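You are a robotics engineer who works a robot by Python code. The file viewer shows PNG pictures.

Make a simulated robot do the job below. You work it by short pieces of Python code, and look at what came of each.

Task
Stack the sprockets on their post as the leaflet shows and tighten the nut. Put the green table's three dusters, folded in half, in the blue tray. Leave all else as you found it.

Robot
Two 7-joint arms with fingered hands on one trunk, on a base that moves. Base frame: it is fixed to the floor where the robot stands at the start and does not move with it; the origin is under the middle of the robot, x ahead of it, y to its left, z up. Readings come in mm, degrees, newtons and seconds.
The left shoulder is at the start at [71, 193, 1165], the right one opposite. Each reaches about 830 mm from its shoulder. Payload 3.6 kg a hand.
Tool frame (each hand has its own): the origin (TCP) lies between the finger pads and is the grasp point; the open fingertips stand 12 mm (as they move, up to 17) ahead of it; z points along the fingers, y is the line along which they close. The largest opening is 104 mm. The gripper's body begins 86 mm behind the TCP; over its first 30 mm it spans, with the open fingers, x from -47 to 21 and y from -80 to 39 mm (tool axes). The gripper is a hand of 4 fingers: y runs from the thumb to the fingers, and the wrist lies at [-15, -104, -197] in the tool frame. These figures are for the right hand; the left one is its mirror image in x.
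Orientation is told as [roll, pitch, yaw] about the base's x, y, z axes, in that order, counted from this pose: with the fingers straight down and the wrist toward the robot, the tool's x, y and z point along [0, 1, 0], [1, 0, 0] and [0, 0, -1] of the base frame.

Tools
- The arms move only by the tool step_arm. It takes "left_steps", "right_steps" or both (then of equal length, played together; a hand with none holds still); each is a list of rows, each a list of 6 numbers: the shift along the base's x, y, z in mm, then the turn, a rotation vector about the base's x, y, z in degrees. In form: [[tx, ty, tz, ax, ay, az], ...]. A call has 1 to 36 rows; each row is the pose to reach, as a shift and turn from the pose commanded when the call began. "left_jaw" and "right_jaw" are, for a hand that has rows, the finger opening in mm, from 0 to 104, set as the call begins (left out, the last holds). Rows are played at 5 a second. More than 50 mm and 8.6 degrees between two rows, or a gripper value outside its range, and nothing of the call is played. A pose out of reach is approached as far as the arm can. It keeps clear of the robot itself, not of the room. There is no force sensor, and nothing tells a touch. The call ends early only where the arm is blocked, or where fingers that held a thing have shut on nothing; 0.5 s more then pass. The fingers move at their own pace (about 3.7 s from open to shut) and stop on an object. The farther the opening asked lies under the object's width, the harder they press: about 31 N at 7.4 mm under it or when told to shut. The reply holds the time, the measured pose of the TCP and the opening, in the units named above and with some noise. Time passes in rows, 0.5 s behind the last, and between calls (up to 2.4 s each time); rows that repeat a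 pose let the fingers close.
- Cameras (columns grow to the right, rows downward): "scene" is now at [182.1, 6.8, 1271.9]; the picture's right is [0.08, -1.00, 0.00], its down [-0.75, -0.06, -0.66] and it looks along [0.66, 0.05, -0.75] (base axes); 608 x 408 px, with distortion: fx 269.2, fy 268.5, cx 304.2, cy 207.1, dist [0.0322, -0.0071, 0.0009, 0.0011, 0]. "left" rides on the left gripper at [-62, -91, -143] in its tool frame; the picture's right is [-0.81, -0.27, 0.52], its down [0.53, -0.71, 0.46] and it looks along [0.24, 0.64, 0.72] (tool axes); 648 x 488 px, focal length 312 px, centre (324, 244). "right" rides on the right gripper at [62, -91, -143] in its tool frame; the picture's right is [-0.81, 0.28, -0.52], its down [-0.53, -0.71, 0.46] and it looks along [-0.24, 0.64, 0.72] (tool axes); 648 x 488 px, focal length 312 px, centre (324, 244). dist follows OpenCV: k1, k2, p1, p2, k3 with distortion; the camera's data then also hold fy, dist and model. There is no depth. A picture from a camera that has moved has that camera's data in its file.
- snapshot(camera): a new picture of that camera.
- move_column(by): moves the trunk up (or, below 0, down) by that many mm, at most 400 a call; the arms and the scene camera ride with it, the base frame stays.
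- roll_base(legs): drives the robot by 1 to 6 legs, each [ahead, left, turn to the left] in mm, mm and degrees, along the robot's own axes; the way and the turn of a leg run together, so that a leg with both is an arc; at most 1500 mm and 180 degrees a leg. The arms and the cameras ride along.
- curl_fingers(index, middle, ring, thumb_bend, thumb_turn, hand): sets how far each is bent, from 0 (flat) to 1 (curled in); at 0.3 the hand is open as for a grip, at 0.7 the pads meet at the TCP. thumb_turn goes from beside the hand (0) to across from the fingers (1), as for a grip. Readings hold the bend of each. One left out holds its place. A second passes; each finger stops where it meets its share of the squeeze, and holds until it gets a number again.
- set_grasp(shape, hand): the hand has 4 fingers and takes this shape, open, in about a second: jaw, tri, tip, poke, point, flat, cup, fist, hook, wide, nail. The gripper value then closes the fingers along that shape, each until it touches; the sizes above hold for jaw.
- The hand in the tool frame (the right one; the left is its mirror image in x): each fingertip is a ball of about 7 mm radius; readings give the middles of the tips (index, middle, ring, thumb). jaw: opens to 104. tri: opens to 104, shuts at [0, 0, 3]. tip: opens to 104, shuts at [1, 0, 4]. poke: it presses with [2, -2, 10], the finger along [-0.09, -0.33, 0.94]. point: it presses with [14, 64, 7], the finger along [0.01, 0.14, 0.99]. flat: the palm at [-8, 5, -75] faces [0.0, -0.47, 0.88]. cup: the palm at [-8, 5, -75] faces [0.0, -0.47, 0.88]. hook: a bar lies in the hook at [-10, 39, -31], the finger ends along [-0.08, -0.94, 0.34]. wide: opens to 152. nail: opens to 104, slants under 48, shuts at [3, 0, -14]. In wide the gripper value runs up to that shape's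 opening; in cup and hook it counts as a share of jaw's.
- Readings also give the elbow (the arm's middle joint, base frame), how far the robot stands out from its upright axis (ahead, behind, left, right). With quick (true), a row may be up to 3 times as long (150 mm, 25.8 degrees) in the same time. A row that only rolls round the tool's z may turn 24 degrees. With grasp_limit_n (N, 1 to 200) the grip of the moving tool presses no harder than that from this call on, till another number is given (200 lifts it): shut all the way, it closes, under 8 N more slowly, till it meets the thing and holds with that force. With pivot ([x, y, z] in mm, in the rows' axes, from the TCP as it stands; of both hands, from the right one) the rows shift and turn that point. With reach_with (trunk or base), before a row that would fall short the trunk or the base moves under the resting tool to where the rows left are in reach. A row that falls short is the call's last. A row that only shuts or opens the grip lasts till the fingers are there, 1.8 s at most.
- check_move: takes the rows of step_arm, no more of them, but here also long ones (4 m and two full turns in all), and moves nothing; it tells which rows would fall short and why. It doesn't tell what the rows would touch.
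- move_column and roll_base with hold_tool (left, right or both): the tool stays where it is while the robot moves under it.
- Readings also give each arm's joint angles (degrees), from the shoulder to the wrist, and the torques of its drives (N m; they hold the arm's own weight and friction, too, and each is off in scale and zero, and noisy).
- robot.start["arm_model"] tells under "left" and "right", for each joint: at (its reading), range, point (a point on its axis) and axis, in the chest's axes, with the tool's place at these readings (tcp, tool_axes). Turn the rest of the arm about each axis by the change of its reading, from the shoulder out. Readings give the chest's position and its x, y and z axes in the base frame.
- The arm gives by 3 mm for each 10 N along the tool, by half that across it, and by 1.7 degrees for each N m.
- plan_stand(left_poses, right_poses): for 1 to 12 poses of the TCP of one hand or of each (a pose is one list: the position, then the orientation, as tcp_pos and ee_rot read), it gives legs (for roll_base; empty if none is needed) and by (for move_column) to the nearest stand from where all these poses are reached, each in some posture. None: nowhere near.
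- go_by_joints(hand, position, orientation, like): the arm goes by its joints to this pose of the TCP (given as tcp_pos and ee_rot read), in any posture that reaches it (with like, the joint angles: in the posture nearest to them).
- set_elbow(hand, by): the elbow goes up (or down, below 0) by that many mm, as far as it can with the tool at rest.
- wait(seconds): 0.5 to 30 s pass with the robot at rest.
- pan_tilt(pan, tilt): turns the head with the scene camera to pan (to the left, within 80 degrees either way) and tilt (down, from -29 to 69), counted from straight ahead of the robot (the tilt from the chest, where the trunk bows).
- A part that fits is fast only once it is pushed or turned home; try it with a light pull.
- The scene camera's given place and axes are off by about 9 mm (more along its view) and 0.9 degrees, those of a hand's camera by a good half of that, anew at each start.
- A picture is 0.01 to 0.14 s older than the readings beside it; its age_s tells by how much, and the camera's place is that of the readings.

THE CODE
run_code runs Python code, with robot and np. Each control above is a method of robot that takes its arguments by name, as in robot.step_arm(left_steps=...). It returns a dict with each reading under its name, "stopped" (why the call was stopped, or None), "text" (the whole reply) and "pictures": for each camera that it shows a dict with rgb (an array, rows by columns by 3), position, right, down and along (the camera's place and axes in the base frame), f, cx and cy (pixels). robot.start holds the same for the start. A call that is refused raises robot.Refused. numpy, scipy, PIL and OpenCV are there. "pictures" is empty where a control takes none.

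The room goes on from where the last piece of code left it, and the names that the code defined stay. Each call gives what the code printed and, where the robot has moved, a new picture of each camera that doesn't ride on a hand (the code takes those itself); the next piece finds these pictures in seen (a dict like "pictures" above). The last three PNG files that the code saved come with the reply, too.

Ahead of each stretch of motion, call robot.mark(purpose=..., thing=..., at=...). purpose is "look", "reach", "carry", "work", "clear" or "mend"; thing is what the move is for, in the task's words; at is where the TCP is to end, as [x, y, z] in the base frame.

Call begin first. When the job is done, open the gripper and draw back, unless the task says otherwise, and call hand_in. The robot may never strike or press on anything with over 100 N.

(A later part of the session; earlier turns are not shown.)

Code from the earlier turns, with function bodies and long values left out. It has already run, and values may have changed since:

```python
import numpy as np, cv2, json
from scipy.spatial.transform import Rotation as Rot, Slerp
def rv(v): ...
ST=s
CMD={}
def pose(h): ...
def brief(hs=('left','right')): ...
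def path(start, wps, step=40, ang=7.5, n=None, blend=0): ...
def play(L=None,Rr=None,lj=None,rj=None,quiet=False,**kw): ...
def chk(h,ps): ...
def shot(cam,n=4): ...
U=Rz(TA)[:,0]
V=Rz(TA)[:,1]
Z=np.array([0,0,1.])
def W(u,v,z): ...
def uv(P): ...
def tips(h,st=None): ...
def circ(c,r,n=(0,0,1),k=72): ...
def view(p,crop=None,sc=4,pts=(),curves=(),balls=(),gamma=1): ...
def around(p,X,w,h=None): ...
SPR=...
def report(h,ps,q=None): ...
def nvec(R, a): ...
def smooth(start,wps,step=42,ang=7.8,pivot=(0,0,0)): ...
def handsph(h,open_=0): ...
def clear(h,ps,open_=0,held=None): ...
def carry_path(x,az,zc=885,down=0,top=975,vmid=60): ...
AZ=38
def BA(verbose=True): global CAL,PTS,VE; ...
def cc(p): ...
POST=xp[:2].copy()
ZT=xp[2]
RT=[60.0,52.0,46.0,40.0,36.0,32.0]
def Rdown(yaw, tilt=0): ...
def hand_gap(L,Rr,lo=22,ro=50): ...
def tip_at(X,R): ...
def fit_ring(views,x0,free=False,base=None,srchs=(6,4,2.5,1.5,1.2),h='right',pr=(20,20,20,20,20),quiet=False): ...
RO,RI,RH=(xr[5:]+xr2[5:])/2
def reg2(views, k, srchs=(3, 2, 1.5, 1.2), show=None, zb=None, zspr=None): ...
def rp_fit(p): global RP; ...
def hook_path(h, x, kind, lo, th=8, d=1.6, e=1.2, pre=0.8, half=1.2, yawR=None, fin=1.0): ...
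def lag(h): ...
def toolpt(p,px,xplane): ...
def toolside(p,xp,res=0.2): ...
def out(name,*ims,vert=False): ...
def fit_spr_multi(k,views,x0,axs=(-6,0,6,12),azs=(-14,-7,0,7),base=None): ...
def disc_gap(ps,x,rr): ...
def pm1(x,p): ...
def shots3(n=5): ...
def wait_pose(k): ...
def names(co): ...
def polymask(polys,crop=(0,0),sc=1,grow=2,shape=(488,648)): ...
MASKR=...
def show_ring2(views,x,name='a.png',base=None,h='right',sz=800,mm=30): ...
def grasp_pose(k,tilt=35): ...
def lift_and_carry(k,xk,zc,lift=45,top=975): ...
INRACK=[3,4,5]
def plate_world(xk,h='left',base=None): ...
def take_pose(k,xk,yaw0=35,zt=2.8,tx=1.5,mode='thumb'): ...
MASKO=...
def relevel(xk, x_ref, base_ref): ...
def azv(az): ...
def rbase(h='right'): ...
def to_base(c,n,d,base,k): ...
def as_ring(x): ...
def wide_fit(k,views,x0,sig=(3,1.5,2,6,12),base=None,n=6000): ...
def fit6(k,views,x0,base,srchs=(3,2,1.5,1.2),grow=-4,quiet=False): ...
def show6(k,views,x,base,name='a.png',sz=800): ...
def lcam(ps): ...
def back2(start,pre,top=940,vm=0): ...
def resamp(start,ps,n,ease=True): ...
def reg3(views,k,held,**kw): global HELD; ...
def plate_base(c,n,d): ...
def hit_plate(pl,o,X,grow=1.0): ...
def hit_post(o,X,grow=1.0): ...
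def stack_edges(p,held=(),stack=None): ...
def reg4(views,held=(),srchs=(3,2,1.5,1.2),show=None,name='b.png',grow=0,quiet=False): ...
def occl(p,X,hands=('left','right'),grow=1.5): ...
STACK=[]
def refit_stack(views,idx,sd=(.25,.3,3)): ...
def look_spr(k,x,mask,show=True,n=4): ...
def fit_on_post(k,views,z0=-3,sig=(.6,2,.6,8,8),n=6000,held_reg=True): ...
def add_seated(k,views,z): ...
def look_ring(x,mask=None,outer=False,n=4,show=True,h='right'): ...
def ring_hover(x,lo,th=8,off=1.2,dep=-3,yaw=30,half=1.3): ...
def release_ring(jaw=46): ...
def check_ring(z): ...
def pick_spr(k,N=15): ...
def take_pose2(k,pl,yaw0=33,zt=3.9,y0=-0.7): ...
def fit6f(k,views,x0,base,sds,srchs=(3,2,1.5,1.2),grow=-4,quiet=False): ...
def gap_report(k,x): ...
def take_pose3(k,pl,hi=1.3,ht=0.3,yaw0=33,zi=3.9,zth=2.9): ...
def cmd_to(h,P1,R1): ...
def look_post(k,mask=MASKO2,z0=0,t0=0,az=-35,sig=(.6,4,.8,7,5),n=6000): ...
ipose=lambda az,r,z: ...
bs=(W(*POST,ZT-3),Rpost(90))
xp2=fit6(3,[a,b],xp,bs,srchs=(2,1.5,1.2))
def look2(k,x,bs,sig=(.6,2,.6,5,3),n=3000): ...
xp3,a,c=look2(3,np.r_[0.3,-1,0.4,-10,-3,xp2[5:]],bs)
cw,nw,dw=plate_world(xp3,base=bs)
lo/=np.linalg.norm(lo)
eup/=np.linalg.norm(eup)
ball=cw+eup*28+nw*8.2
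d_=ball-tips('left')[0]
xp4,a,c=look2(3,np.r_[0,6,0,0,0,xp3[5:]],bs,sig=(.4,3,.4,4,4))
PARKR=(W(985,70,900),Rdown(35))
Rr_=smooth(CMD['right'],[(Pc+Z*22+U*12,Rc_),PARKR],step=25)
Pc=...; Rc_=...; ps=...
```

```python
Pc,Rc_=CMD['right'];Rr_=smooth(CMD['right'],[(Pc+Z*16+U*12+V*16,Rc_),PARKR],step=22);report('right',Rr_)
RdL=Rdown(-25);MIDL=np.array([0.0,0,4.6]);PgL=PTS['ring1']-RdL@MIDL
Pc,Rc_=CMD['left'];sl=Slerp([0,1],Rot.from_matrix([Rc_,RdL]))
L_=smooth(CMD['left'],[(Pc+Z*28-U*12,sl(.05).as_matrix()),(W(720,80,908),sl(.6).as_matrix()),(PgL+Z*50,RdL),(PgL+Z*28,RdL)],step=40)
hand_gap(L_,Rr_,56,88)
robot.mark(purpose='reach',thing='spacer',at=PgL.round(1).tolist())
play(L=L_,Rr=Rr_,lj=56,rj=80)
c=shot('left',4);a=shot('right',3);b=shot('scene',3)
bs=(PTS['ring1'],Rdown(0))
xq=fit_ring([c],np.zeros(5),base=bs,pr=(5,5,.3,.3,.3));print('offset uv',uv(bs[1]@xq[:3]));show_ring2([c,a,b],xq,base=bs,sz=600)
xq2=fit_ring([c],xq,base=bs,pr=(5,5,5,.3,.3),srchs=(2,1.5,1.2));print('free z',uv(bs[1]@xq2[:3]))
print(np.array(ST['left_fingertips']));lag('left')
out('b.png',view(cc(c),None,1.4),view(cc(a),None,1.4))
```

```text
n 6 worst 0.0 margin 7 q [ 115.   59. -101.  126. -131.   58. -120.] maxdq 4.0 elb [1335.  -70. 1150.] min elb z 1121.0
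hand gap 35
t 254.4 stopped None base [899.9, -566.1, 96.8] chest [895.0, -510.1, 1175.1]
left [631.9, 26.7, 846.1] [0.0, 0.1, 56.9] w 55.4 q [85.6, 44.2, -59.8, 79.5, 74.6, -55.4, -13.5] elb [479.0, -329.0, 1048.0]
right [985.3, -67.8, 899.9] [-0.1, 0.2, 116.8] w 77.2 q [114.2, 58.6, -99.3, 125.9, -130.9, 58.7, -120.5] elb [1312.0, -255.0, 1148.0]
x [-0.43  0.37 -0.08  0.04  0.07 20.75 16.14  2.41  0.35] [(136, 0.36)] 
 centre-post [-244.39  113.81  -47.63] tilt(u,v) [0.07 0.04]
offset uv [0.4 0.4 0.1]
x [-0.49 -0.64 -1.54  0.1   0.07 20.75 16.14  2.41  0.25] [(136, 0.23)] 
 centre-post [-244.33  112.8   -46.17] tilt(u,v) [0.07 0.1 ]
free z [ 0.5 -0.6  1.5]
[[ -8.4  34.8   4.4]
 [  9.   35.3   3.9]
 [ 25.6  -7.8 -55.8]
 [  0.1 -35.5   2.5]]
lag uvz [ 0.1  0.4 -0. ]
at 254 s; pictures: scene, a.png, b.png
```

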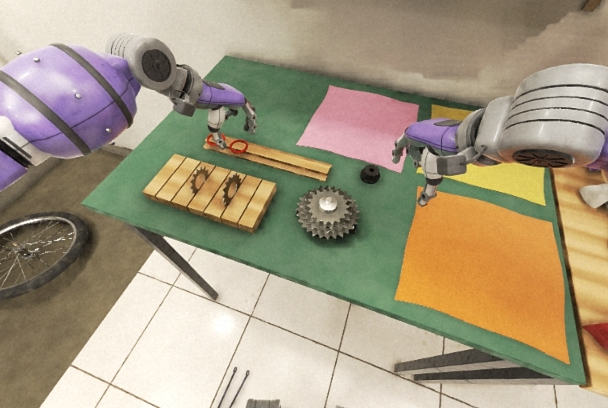

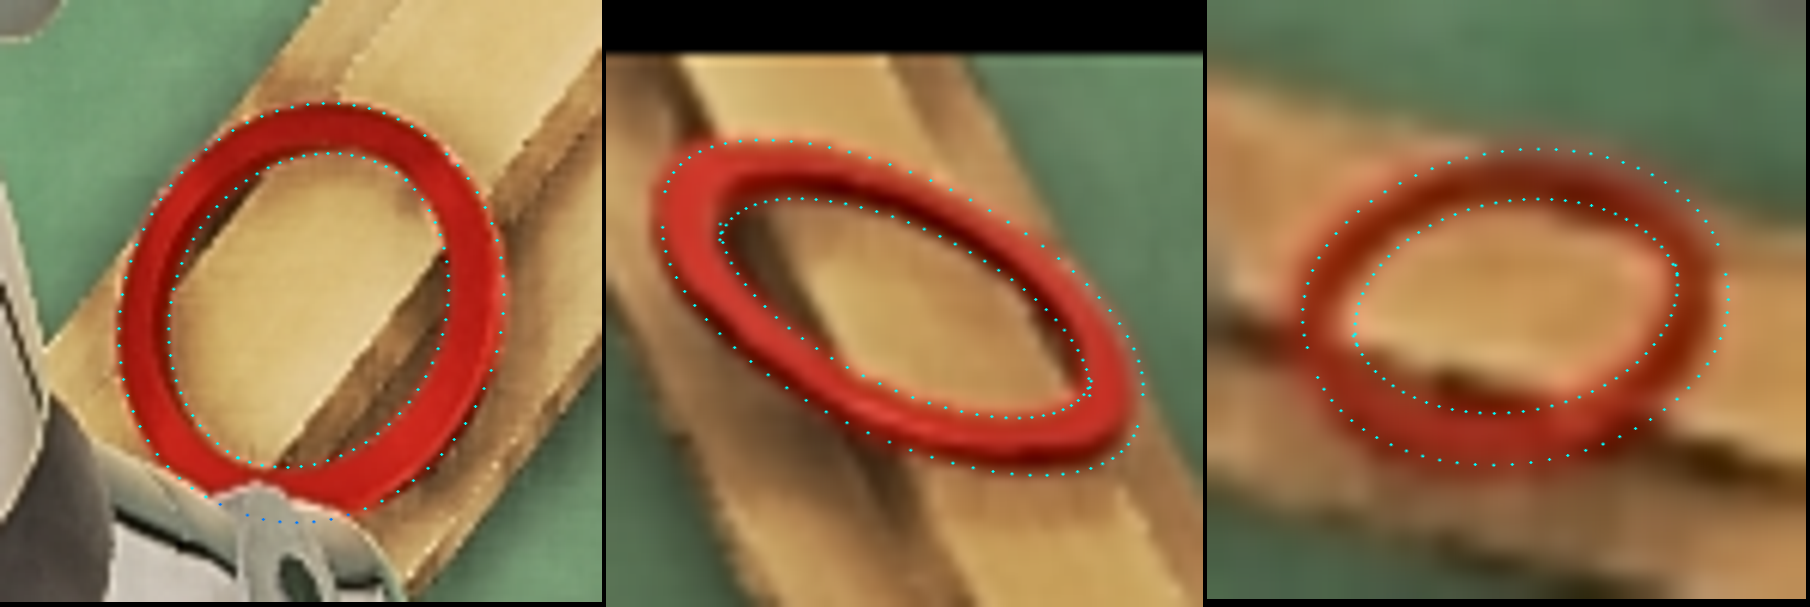

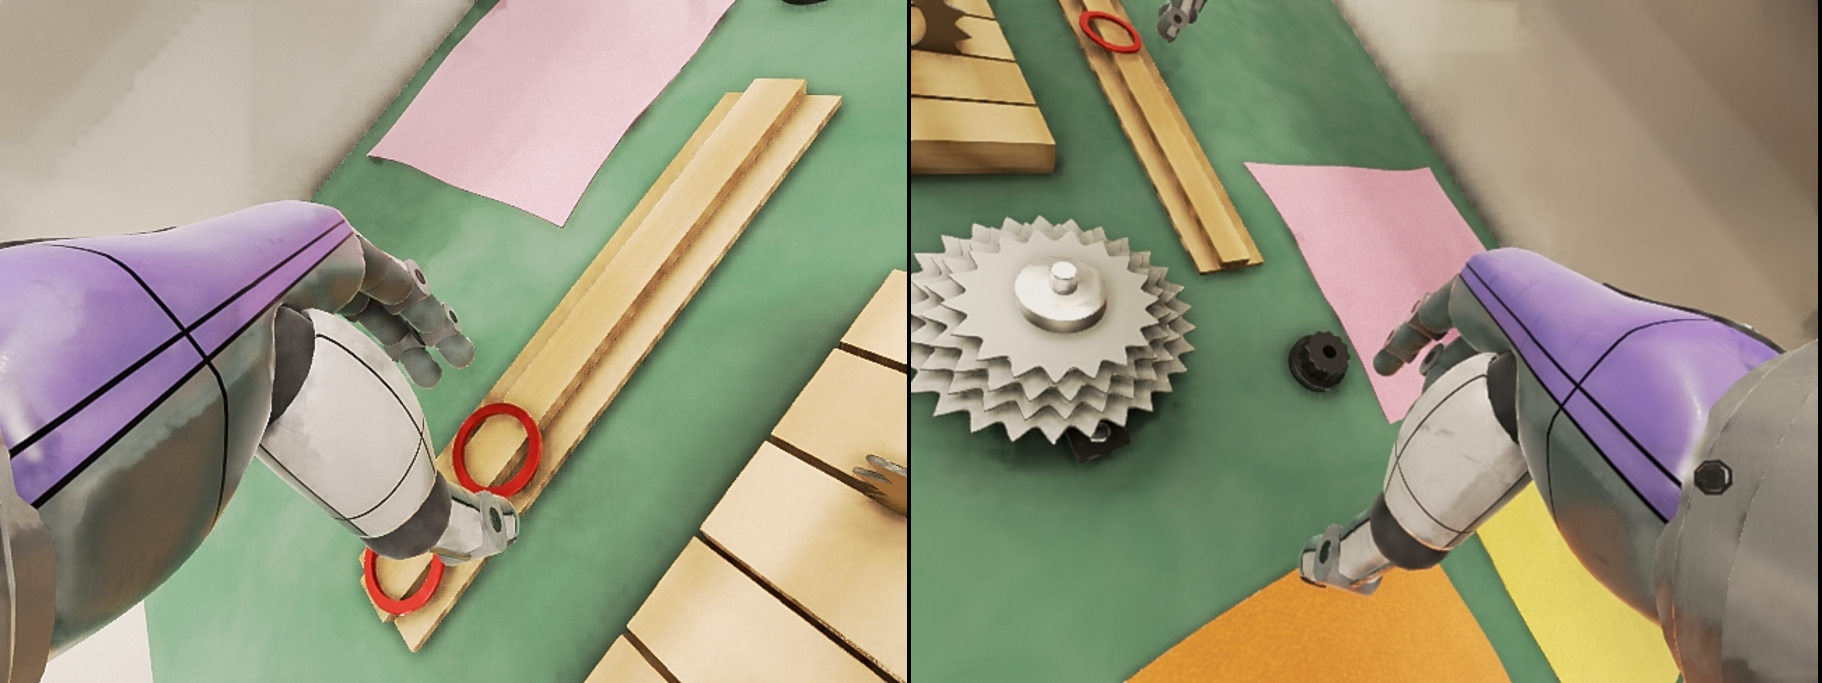

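```python
MASKL=MASKR[:,::-1].copy()
def look_ringL(x,outer=False,n=4,show=True,pr=(20,20,20,20,20)):
    a=shot('right',n);c=shot('left',n);b=shot('scene',n);c['mask']=MASKL
    P,R=pose('left');hl=lambda x:[(-1,P+R@x[:3],-(R@rv([x[3],x[4],0]))[:,2],V)]
    fr=fit_ringO if outer else fit_ring
    x=fr([c,a],x,srchs=(4,2.5,1.5),quiet=True,h='left');reg4([c,a],hl(x));x=fr([c,a],x,srchs=(2,1.5,1.2),h='left',pr=pr)
    if show: show_ring2([c,a,b],x,h='left',sz=650)
    return x,a,c
Pg2=PgL+U*0.3-V*0.4+Z*1.7
ps=path(CMD['left'],[(Pg2+Z*8,RdL,20),(Pg2,RdL,8)])
play(L=ps,quiet=True)
play(L=[(Pg2,RdL)]*2,lj=30,grasp_limit_n=11,quiet=True)
print(np.array(ST['left_fingertips']).tolist(),ST['left_gripper_width']);lag('left')
assert 32<ST['left_gripper_width']<40
x0=np.r_[0.2,0.5,5.5,0,0,RO,RI,RH];lo=azv(30)
P1,R1=ring_hover(x0,lo,yaw=-30,th=7)
robot.mark(purpose='carry',thing='spacer',at=P1.round(1).tolist())
Pa,Ra=CMD['left']
ps=path(CMD['left'],[(Pa+Z*8,Ra,8)])
ps+=smooth(ps[-1],[(Pa+Z*45+U*5,Ra),((Pa+P1)/2*[1,1,0]+Z*900+V*25,Rdown(-27)),(P1+Z*22,R1)],step=38)
ps+=path(ps[-1],[(P1+Z*8,R1,14),(P1,R1,8)])
clear('left',ps[2:],36);hand_gap(ps,[CMD['right']],36,80);report('left',ps)
play(L=ps)
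print(np.array(ST['left_fingertips']).tolist());lag('left')
xr,a,c=look_ringL(x0)
```

```text
[[-8.3, 26.5, 3.4], [8.7, 26.1, 4.8], [24.8, -6.3, -62.8], [-0.2, -24.6, 2.6]] 35.1
lag uvz [-0.1  0.7  0.5]
clear hand-rack 63 hand-table 59 hand-post 5 | disc-rack 999 disc-post 999
hand gap 58
n 12 worst 0.1 margin 26 q [ 87.  31. -71. 117.  50. -78.  34.] maxdq 7.0 elb [ 573. -209. 1027.] min elb z 1027.0
t 259.5 stopped None base [899.9, -566.1, 96.8] chest [895.0, -510.4, 1175.5]
left [859.0, -119.7, 872.5] [-0.1, 7.2, 51.8] w 37.1 q [87.2, 30.8, -71.0, 116.4, 50.5, -77.8, 33.4] elb [538.0, -287.0, 1028.0]
[[-8.9, 25.0, 3.0], [9.9, 26.1, 3.5], [25.3, -4.2, -65.9], [-0.7, -25.1, 2.0]]
lag uvz [-0.3 -0.6 -0.5]
left shift [-0.   0.6] 141 res 0.42
right shift [-0.6  0.3] 158 res 0.28
x [-0.44  1.53  4.75 -0.63  0.18 20.75 16.14  2.41  0.19  0.03] [(57, 0.27), (122, 0.3)] 
 centre-post [1.45 1.02 6.38] tilt(u,v) [3.36 5.63]
at 259 s; pictures: scene, a.png
```

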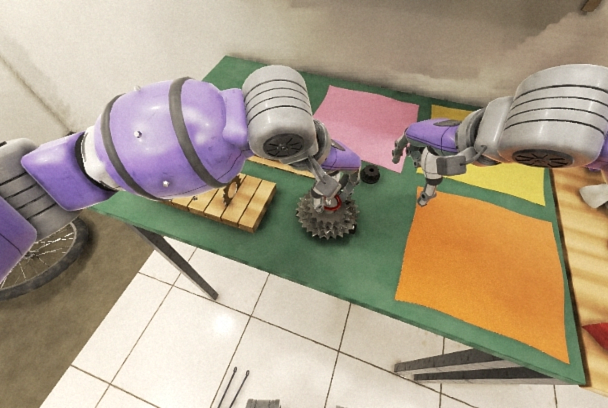

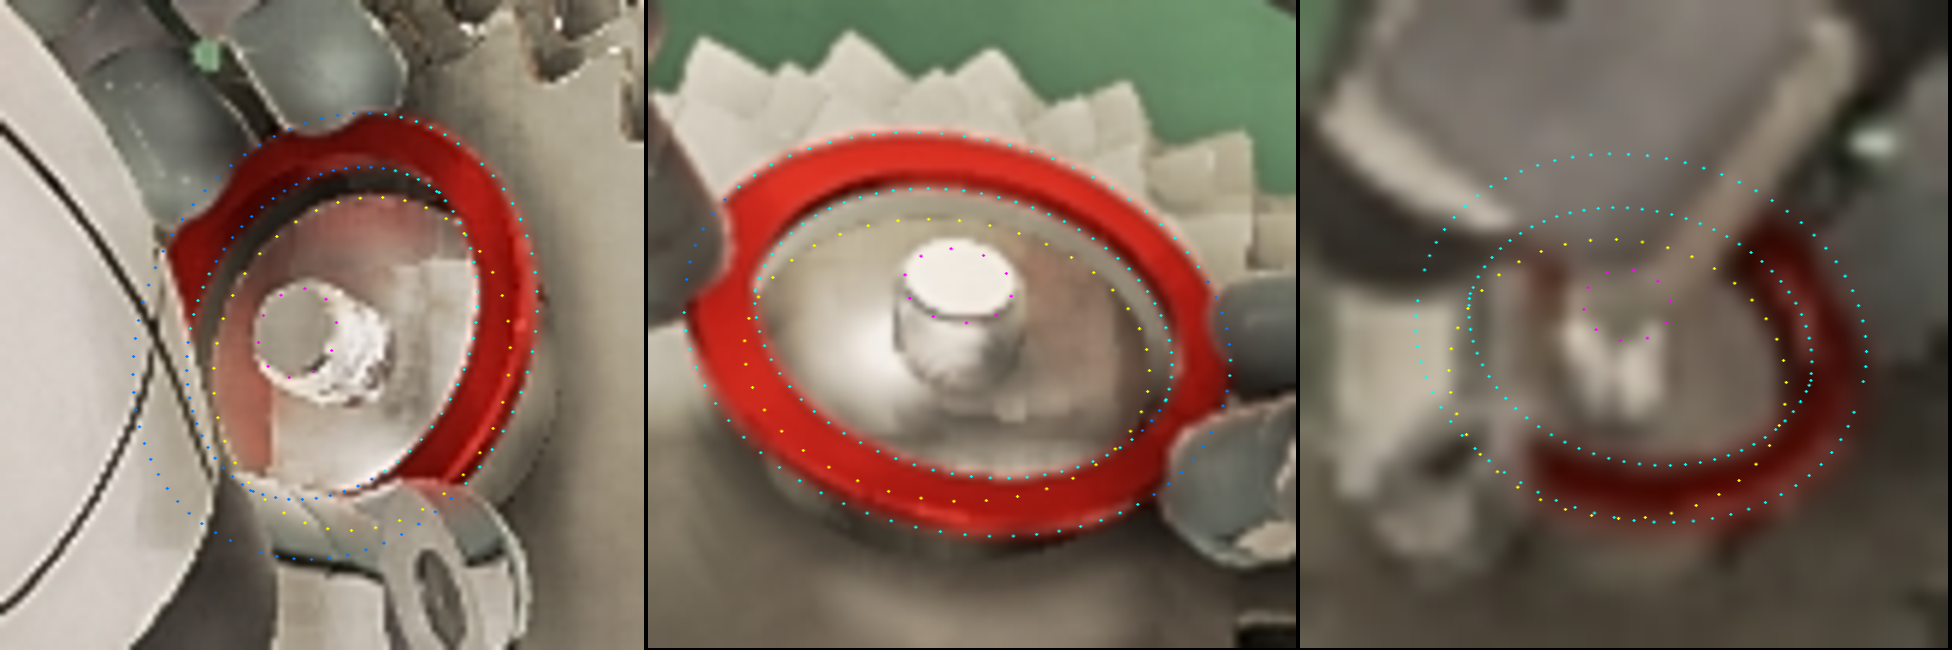

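```python
H=hook_path('left',xr,'ring',lo,th=7,half=1.4);f_=H['ps']
ps=[f_(7,1.3,-1.0),f_(7,1.3,0.5),f_(7,1.3,1.5),f_(7,0.3,1.6),f_(7,-0.6,1.7),f_(4.5,-0.6,1.8),f_(2,-0.6,2.0),f_(0,-0.4,2.6),f_(0,-0.2,3.9)]
robot.mark(purpose='carry',thing='spacer',at=ps[-1][0].round(1).tolist())
play(L=ps,quiet=True);e=lag('left');print(np.array(ST['left_fingertips']).tolist())
x2,a,c=look_ringL(xr,outer=True)
```

```text
lag uvz [0.1 0.  0.3]
[[-8.9, 25.0, 3.0], [9.9, 26.1, 3.5], [25.3, -4.2, -65.9], [-0.8, -24.7, 2.6]]
left shift [0.1 0.3] 137 res 0.30
right shift [-0.6  0.2] 201 res 0.37
x [-0.51  1.28  4.6   0.31 -0.62 20.75 16.14  2.41  0.16  0.36] [(25, 0.29), (50, 0.12)] 
 centre-post [ 0.19  0.25 -1.53] tilt(u,v) [-0.22  1.07]
at 262 s; pictures: scene, a.png
```

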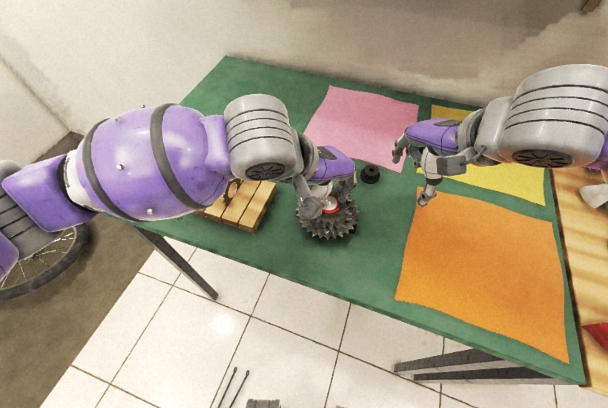

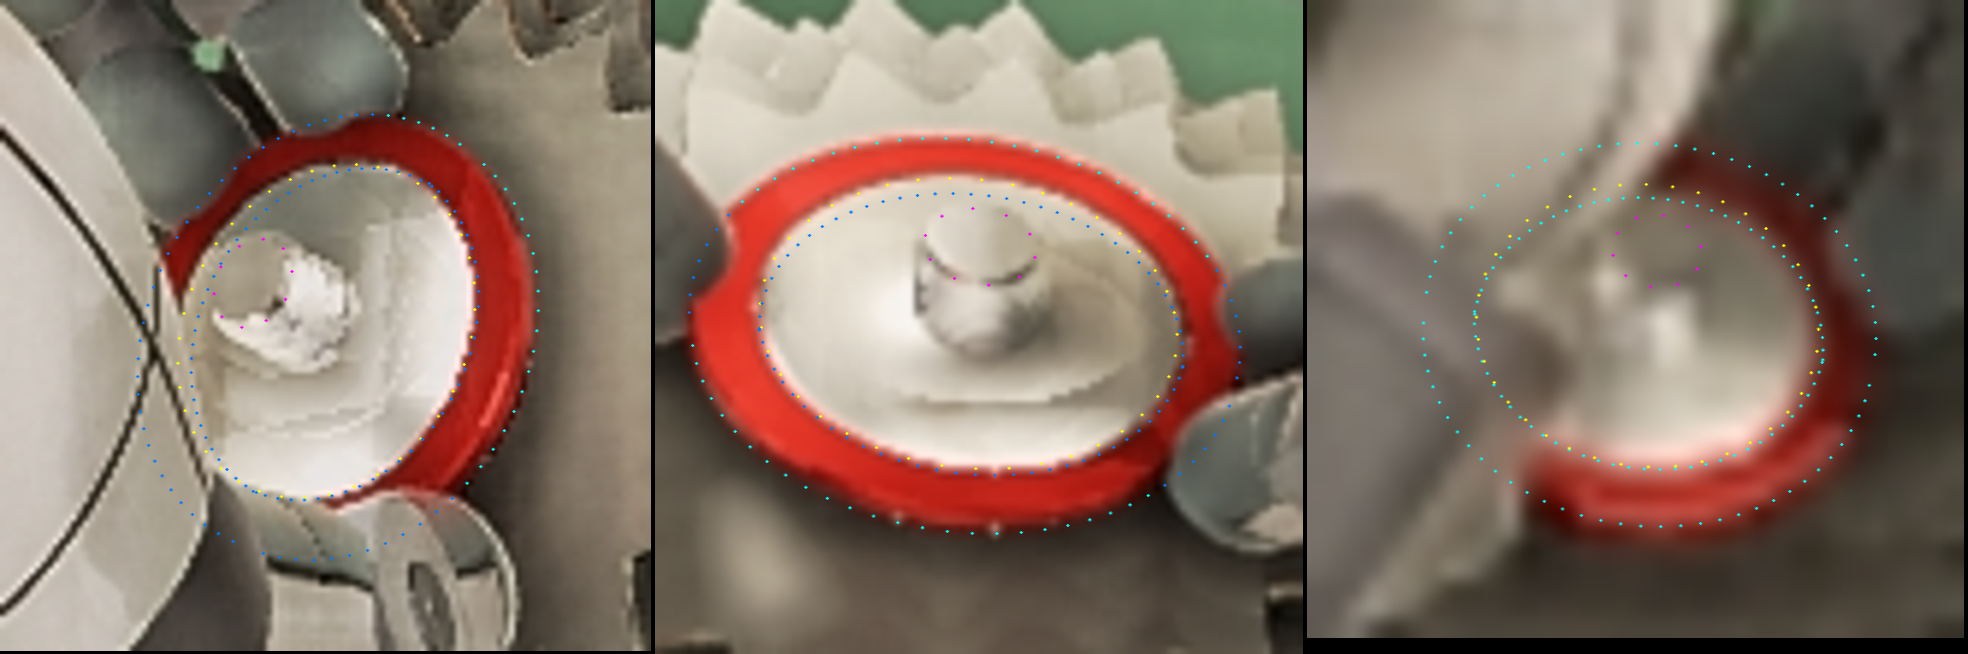

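```python
def ring_to_rack(k):
    pre=wait_pose(k);Pg,Rg,ct=grasp_pose(k)
    robot.mark(purpose='clear',thing='spacer',at=pre[0].round(1).tolist())
    play(L=[CMD['left']],lj=45,quiet=True)
    Pc,Rc_=CMD['left'];sl=Slerp([0,1],Rot.from_matrix([Rc_,pre[1]]));b_=uv(pre[0])
    up=[(Pc+Z*24,Rc_)]
    L_=smooth(up[0],[(W(840,-5,912),sl(.15).as_matrix()),(W((b_[0]+850)/2-10,-35,930),sl(.65).as_matrix()),pre],step=40)
    clear('left',L_,40);report('left',up+L_+[(Pg,Rg)])
    play(L=up,quiet=True)
    robot.mark(purpose='reach',thing='sprocket %d'%(k+1),at=Pg.round(1).tolist())
    play(L=L_,lj=18)
def seat_ring(z):
    a=shot('right',4);b=shot('scene',4);c=shot('left',4);STACK.append((-1,W(*POST,ZT+z),Z,V));reg4([a,b,c])
    bs=(W(*POST,ZT+z),Rdown(0));xq=fit_ringO([a,b,c],np.zeros(5),base=bs,srchs=(3,2,1.5));show_ring2([a,b,c],xq,'a.png',base=bs,sz=600)
    STACK[-1]=(-1,bs[0]+bs[1]@xq[:3]*[1,1,0],Z,V);return a,b,c
def meas_rack(k,views):
    Pg,Rg,ct=grasp_pose(k)
    for p in views:p['ve']=np.zeros(6)
    xw=wide_fit(k,views,np.r_[ct,0,0,0,RT[k],8.54,16.19],sig=(1.5,1,1.5,1,1),base=(Pg,Rg),n=1500)
    x=fit6(k,views,xw,(Pg,Rg),srchs=(2,1.5,1.2));show6(k,views,x,(Pg,Rg),'b.png',sz=640);print(uv(Pg+Rg@x[:3]));return x
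SPR[4].update(v=-18.2,z=840.0,rc=25.5);INRACK[:]=[4,5]
ring_to_rack(4)
a,b,c=seat_ring(-8.6)
xs5=meas_rack(4,[c,b,a])
```

```text
clear hand-rack 39 hand-table 90 hand-post 30 | disc-rack 999 disc-post 999
n 11 worst 0.1 margin 12 q [ 79.  73. -71. 118. 102. -36. -90.] maxdq 22.0 elb [ 461. -393. 1100.] min elb z 1026.0
t 266.0 stopped None base [899.9, -566.1, 96.8] chest [895.2, -509.8, 1174.2]
left [665.0, -157.5, 904.8] [35.1, -0.2, -7.9] w 17.2 q [79.8, 80.4, -67.0, 125.9, 104.2, -37.6, -87.1] elb [393.0, -483.0, 1125.0]
right shift [-0.6  0.7] 350 res 0.31
scene shift [-0.3  0.3] 370 res 0.18
left shift [-0.1 -0. ] 138 res 0.26
x [ 0.32  0.29 -0.01  0.17 -0.83 20.75 16.14  2.41  0.11  0.24  0.2 ] [(57, 0.08), (53, 0.11), (30, 0.1)] 
 centre-post [-0.32  0.29 -8.59] tilt(u,v) [-0.83  0.17]
-28.66 [ 0.4  0.7 28.1 -0.7  0.   2.4]
-28.66 [ 0.4  0.6 28.1 -0.7  0.1  2.4]
-28.65 [ 0.3  0.7 28.1 -0.7 -0.1  2.4]
x [ 0.23  0.16 28.56 -1.36 -0.46  1.27] [(71, 0.18), (68, 0.32), (13, 0.21)] sd [0.06 0.04 0.09 0.14 0.16 0.17] 
 centre-post [-186.15  -19.08  -20.9 ] tilt(u,v) deg [-57.28   0.4 ]
[680.6 -18.5 840.3]
at 266 s; pictures: scene, a.png, b.png
```

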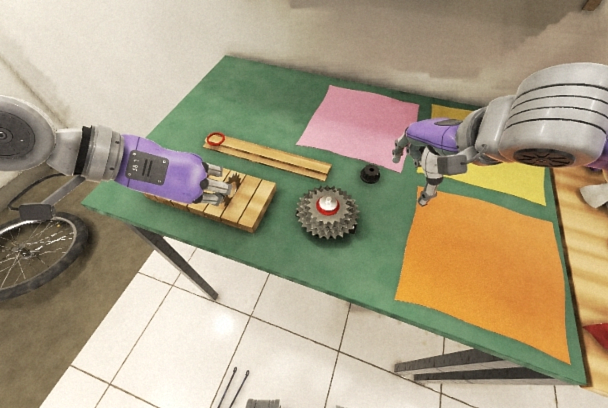

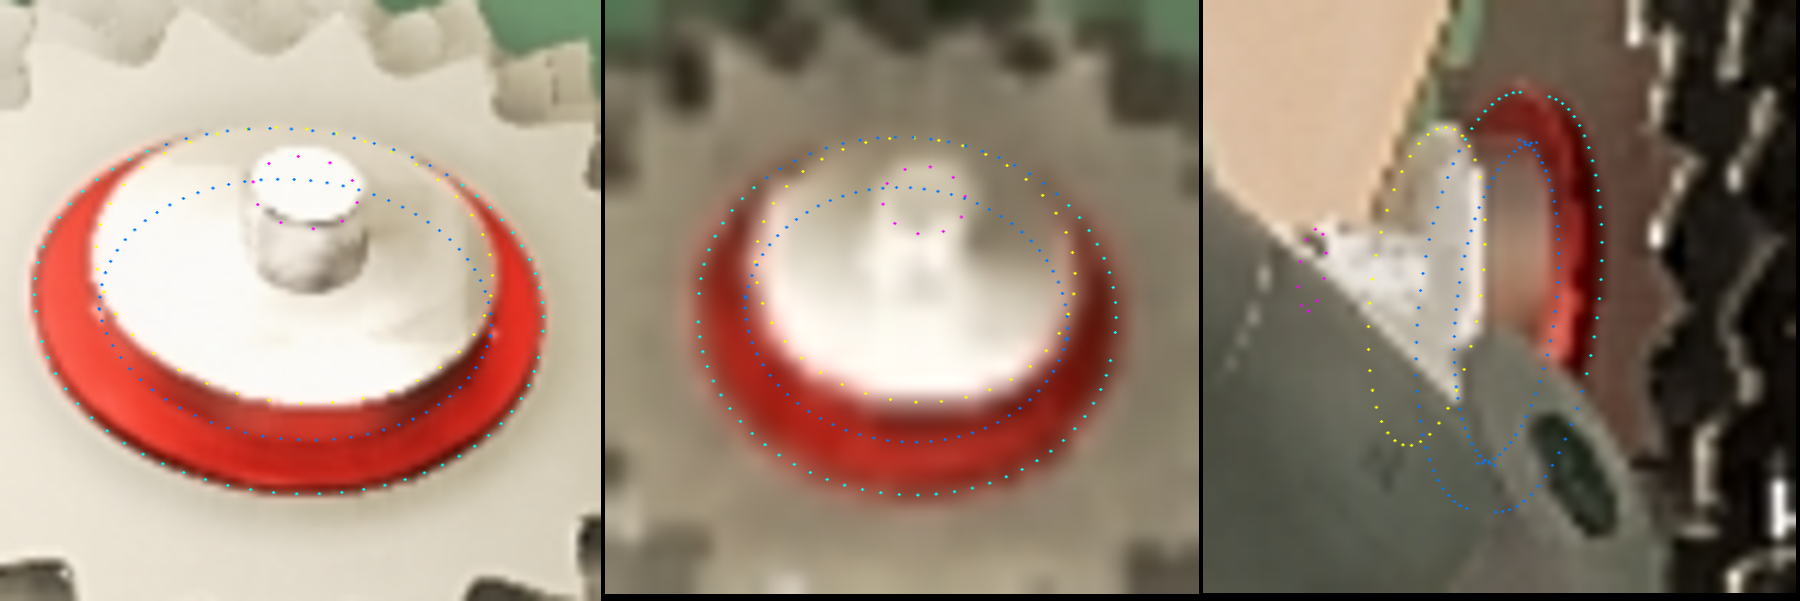

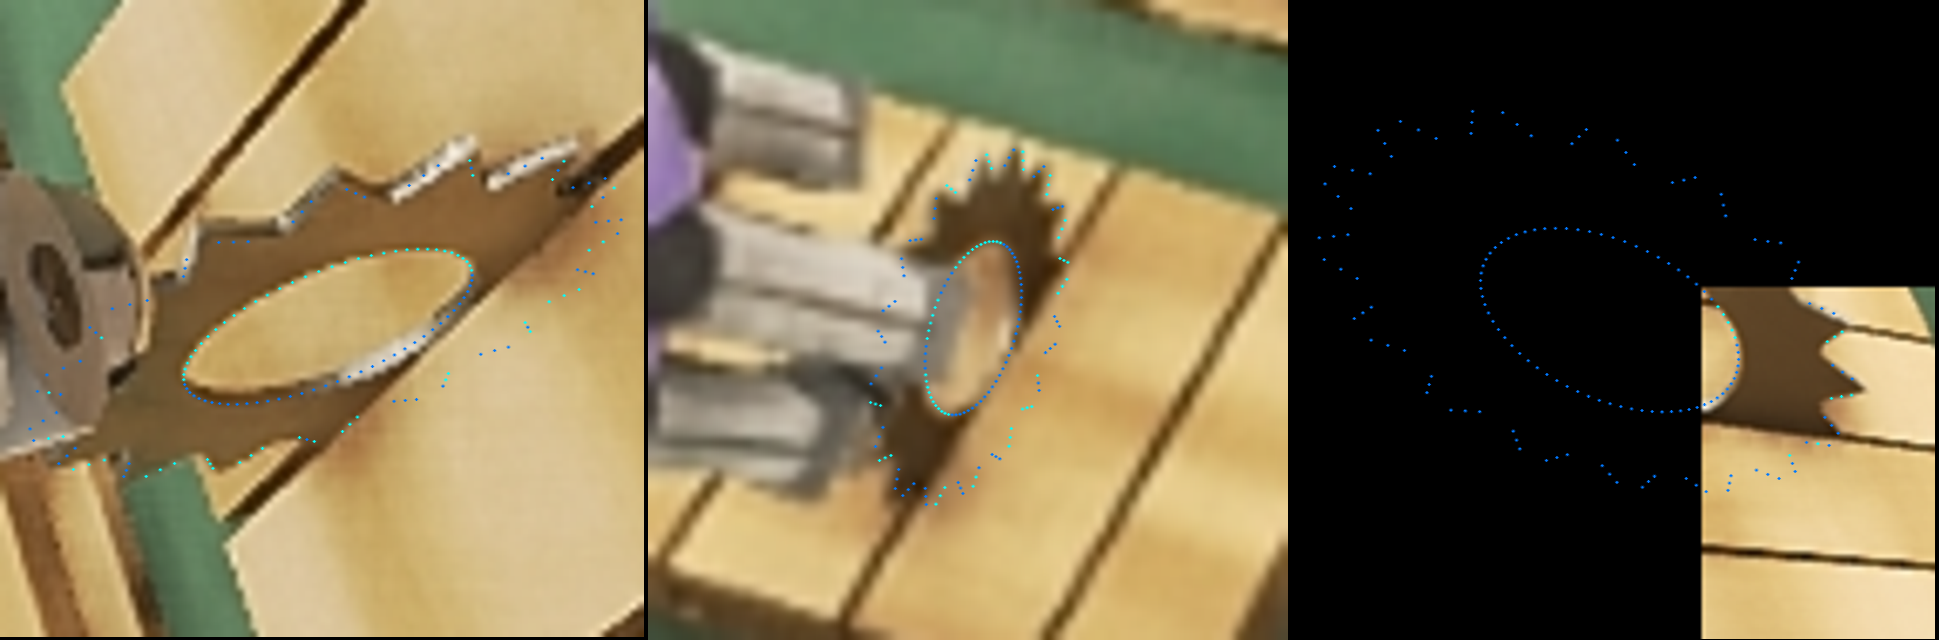

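```python
import inspect
brief()
print(SPR)
print(STACK)
```

```text
t 266.0 stopped None base [899.9, -566.1, 96.8] chest [895.2, -509.8, 1174.2]
left [665.0, -157.5, 904.8] [35.1, -0.2, -7.9] w 17.2 q [79.8, 80.4, -67.0, 125.9, 104.2, -37.6, -87.1] elb [393.0, -483.0, 1125.0]
right [985.5, -67.8, 899.9] [-0.1, 0.2, 116.8] w 77.2 q [114.4, 58.6, -99.2, 126.0, -130.7, 58.8, -120.5] elb [1312.0, -255.0, 1147.0]
[{'u': 573.4, 'v': -17.200000000000003, 'z': 862.5, 'R': 59.5, 'rc': 31}, {'u': np.float64(718.1091548990275), 'v': np.float64(-17.89659236255484), 'z': np.float64(854.8388912417333), 'R': 51.5, 'rc': 39}, {'u': 644.2, 'v': -18.4, 'z': 849.5, 'R': 45.5, 'rc': 30}, {'u': 536.3, 'v': -18.1, 'z': 844.5, 'R': 40, 'rc': 24.5}, {'u': 680.4, 'v': -18.2, 'z': 840.0, 'R': 35.5, 'rc': 25.5}, {'u': 608.1, 'v': -17.700000000000003, 'z': 834.5, 'R': 31, 'rc': 21}]
[(0, array([ 858.6, -119.8,  835.1]), array([-0., -0.,  1.]), array([0.3, 1. , 0. ])), (1, array([ 858.6, -120. ,  840.2]), array([-0., -0.,  1.]), array([0.2, 1. , 0. ])), (-1, array([ 858.5, -120.4,  842.6]), array([0., 0., 1.]), array([0.1, 1. , 0. ])), (2, array([ 858.3, -120.2,  845.1]), array([-0., -0.,  1.]), array([0.2, 1. , 0. ])), (-1, array([ 858.6, -119.7,  847.5]), array([0., 0., 1.]), array([0.1, 1. , 0. ])), (3, array([ 858.8, -119.8,  850.1]), array([-0., -0.,  1.]), array([ 1. , -0.2,  0. ])), (-1, array([ 858.1, -119.7,  852.6]), array([0., 0., 1.]), array([0.1, 1. , 0. ]))]
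at 266 s; pictures: none, as the robot has not moved
```

```python
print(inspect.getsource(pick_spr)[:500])
SPR[4].update(u=680.5,v=-18.4,z=840.2)
SPR[5].update(rc=26)
ct=pick_spr(4,N=14)
brief()
c=shot('left',3);b=shot('scene',3)
cen=W(680.5,-18.4,840.2)
out('b.png',view(cc(c),around(cc(c),cen,140),3.2),view(cc(b),around(cc(b),cen,60),7.5))
```

```text
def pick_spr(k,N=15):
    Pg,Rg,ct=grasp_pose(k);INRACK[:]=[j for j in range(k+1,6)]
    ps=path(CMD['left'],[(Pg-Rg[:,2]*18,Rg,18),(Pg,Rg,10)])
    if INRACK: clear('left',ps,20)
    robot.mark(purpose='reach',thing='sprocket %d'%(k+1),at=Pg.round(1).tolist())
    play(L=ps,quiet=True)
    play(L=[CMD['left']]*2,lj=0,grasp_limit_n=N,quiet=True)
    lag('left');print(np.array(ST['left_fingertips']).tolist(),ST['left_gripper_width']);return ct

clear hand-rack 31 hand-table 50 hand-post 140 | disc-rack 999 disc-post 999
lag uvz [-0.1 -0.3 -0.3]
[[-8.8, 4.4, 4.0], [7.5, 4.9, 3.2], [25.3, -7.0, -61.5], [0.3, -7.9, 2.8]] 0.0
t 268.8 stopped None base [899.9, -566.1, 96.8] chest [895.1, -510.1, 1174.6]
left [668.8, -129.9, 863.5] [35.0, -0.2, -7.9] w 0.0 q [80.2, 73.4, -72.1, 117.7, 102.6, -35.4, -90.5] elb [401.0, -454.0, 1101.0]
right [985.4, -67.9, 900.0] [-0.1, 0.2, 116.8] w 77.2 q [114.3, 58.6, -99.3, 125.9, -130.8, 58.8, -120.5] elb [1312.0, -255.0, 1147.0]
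at 269 s; pictures: scene, b.png
```

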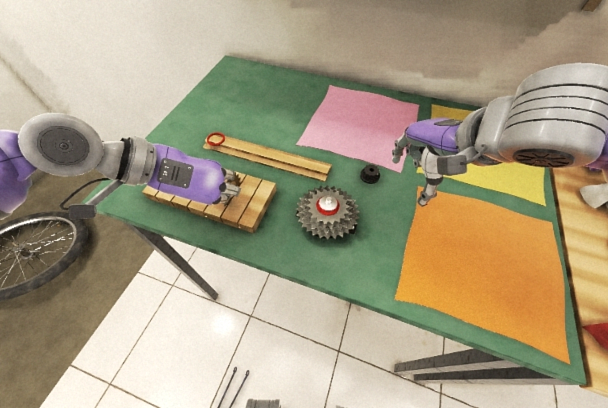

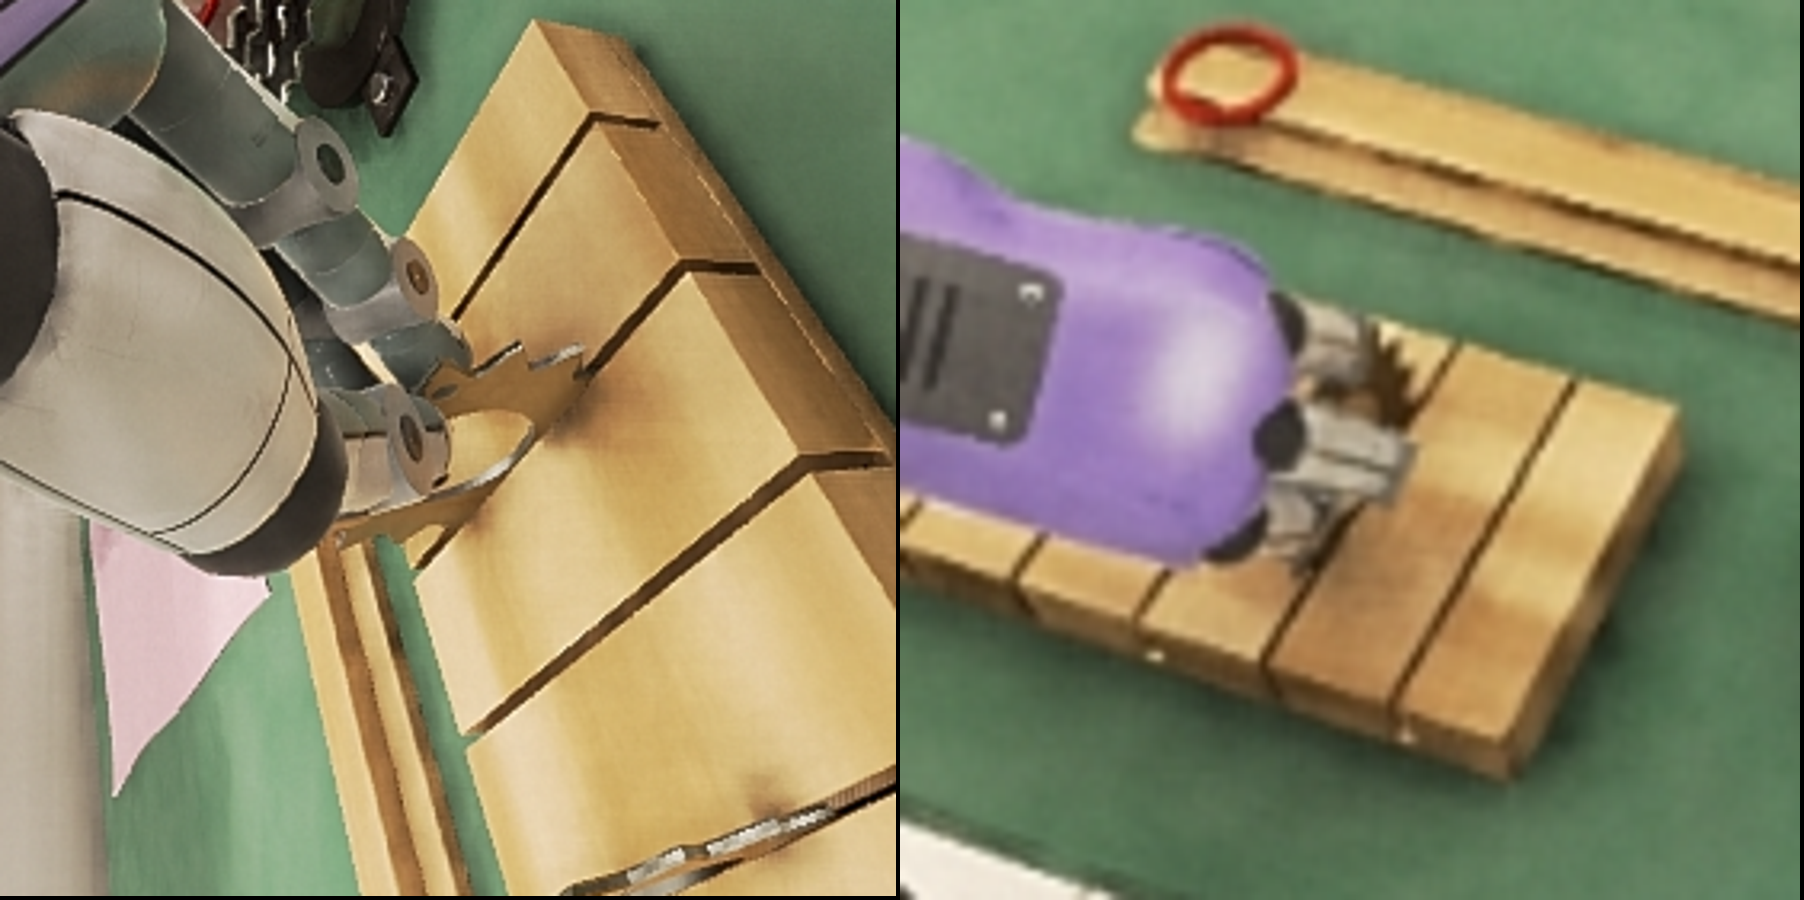

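```python
xk=np.r_[0.3,-1.5,29,0,0,0,RT[4],8.54,16.19]
Pc,Rc_=CMD['left'];p1=path(CMD['left'],[(Pc+Z*12,Rc_,12),(Pc+Z*42,Rc_,20)])
sv=CMD['left'];CMD['left']=p1[-1]
try: p2=carry_path(xk,AZ,zc=ZT+19,down=10,top=965)
finally: CMD['left']=sv
clear('left',p2,0,held=(xk,36))
tR=np.array(ST['right_fingertips']);print(tR)
def idx_pose(Pt,R,h='right'): return (np.array(Pt)-R@np.array(ST[h+'_fingertips'])[0],R)
BS0=idx_pose(W(*POST,ZT+14)+azv(38)*60,Rdown(55))
pr=smooth(CMD['right'],[BS0]);n=len(p1)+len(p2)
pr=[CMD['right']]*(n-8)+resamp(CMD['right'],pr,8)
print(uv(BS0[0]),len(p1),len(p2))
hand_gap(p1+p2,pr,0,80);clear('right',pr,80)
chk('left',p1+p2);chk('right',pr)
```

```text
clear hand-rack 56 hand-table 52 hand-post 13 | disc-rack 68 disc-post 25
[[  0.3  46.5   3.5]
 [ -9.   -4.1 -46.2]
 [-24.1  -7.3 -55.1]
 [  0.2 -47.7   2.8]]
[941.9  21.4 878.7] 3 16
hand gap 59
clear hand-rack 153 hand-table 67 hand-post 34 | disc-rack 999 disc-post 999
every row is in reach
left fingertips at the last pose, as now bent (base frame): [[834.0, -131.0, 879.0], [845.0, -144.0, 879.0], [812.0, -200.0, 901.0], [840.0, -138.0, 891.0]]
every row is in reach
right fingertips at the last pose, as now bent (base frame): [[901.0, -78.0, 874.0], [945.0, -106.0, 925.0], [958.0, -97.0, 933.0], [971.0, -143.0, 875.0]]
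at 269 s; pictures: scene
```

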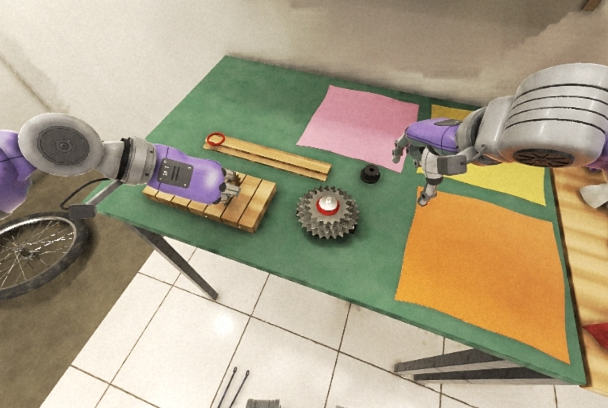

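```python
sp=handsph('right',80);m=999
for (P,R),(P2,R2) in zip(p1+p2,pr):
    D=circ(P+R@xk[:3],36,nvec(R,xk[3:5]),40);C=sp[:,:3]@R2.T+P2
    m=min(m,(np.linalg.norm(D[:,None]-C[None],axis=2)-sp[:,3][None]).min())
print('disc-right',m)
assert m>8
robot.mark(purpose='carry',thing='sprocket 5',at=p2[-1][0].round(1).tolist())
play(L=p1+p2,Rr=pr)
print(np.array(ST['left_fingertips']).tolist())
bs=pose('left')
a=shot('right',3);c=shot('left',3);b=shot('scene',3);a['mask']=MASKO
out('b.png',*[view(cc(p),around(cc(p),W(*POST,ZT+5),w_),450/w_) for p,w_ in ((a,130),(c,110))])
```

```text
disc-right 10.593583663460493
t 273.1 stopped None base [899.9, -566.1, 96.8] chest [895.1, -510.1, 1174.8]
left [837.3, -140.1, 883.2] [0.0, 80.0, -135.8] w 0.0 q [84.6, 53.3, -87.4, 135.4, 32.6, -51.2, -140.4] elb [450.0, -369.0, 1050.0]
right [935.9, -110.1, 878.4] [-0.2, 0.1, 137.1] w 77.2 q [113.6, 54.3, -103.5, 127.4, -129.6, 49.6, -133.3] elb [1295.0, -240.0, 1142.0]
[[-9.3, 2.5, 4.0], [8.7, 4.7, 4.0], [26.1, -4.4, -65.8], [0.3, -7.9, 2.8]]
at 273 s; pictures: scene, b.png
```

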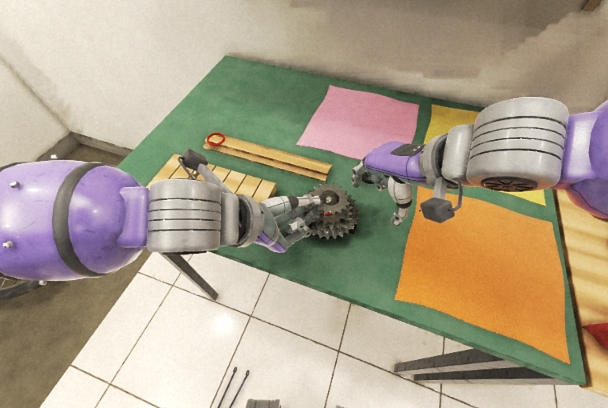

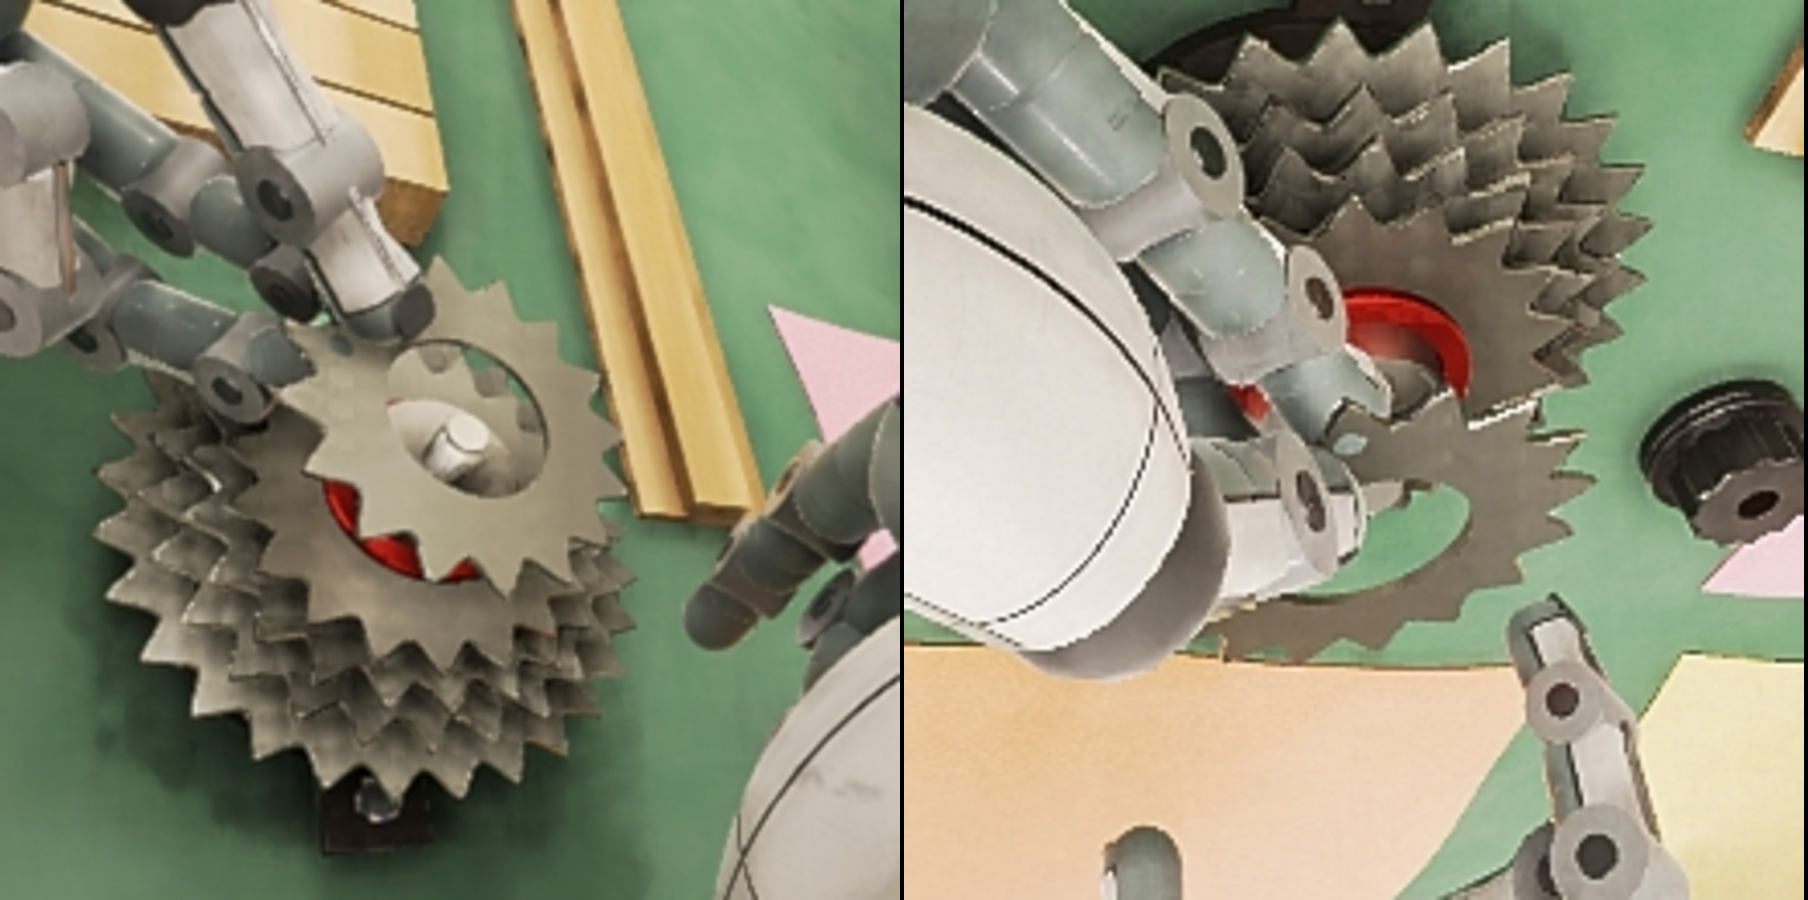

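```python
xw=wide_fit(4,[a,c],xk,sig=(2,1.5,2,6,8),base=bs,n=5000)
reg4([a,c,b],[(4,)+plate_world(xw,base=bs)])
x5=fit6(4,[a,c],xw,bs,srchs=(2,1.5,1.2))
x5f=fit6f(4,[a,c,b],x5,bs,[.1,1.,.3],srchs=(2,1.5,1.2))
show6(4,[a,c,b],x5f,bs,sz=620)
```

```text
-24.11 [ 3.  -2.3 28.1  4.2  0.5  4.1]
-24.11 [ 3.  -2.3 28.1  4.2  0.5  4.1]
-24.11 [ 3.  -2.3 28.1  4.2  0.5  4.1]
right shift [-0.6  0.3] 154 res 0.34
left shift [ 1.6 -0.2] 93 res 0.23
scene shift [-0.4  0.1] 102 res 0.36
x [ 3.65 -2.6  28.13  4.35  0.65  4.01] [(91, 0.18), (58, 0.15)] sd [0.03 0.04 0.03 0.1  0.09 0.06] 
 centre-post [ 2.08 -2.76 19.66] tilt(u,v) deg [3.97 4.06]
x [ 3.84 -2.65 28.03  4.23  0.62  3.94 -0.03  0.   -0.   -0.29  0.06  0.06  0.1  -0.32 -0.  ] [(90, 0.18), (57, 0.13), (82, 0.17)] 
 centre-post [ 2.17 -2.95 19.73] tilt(u,v) deg [4.02 4.17]
at 273 s; pictures: a.png
```

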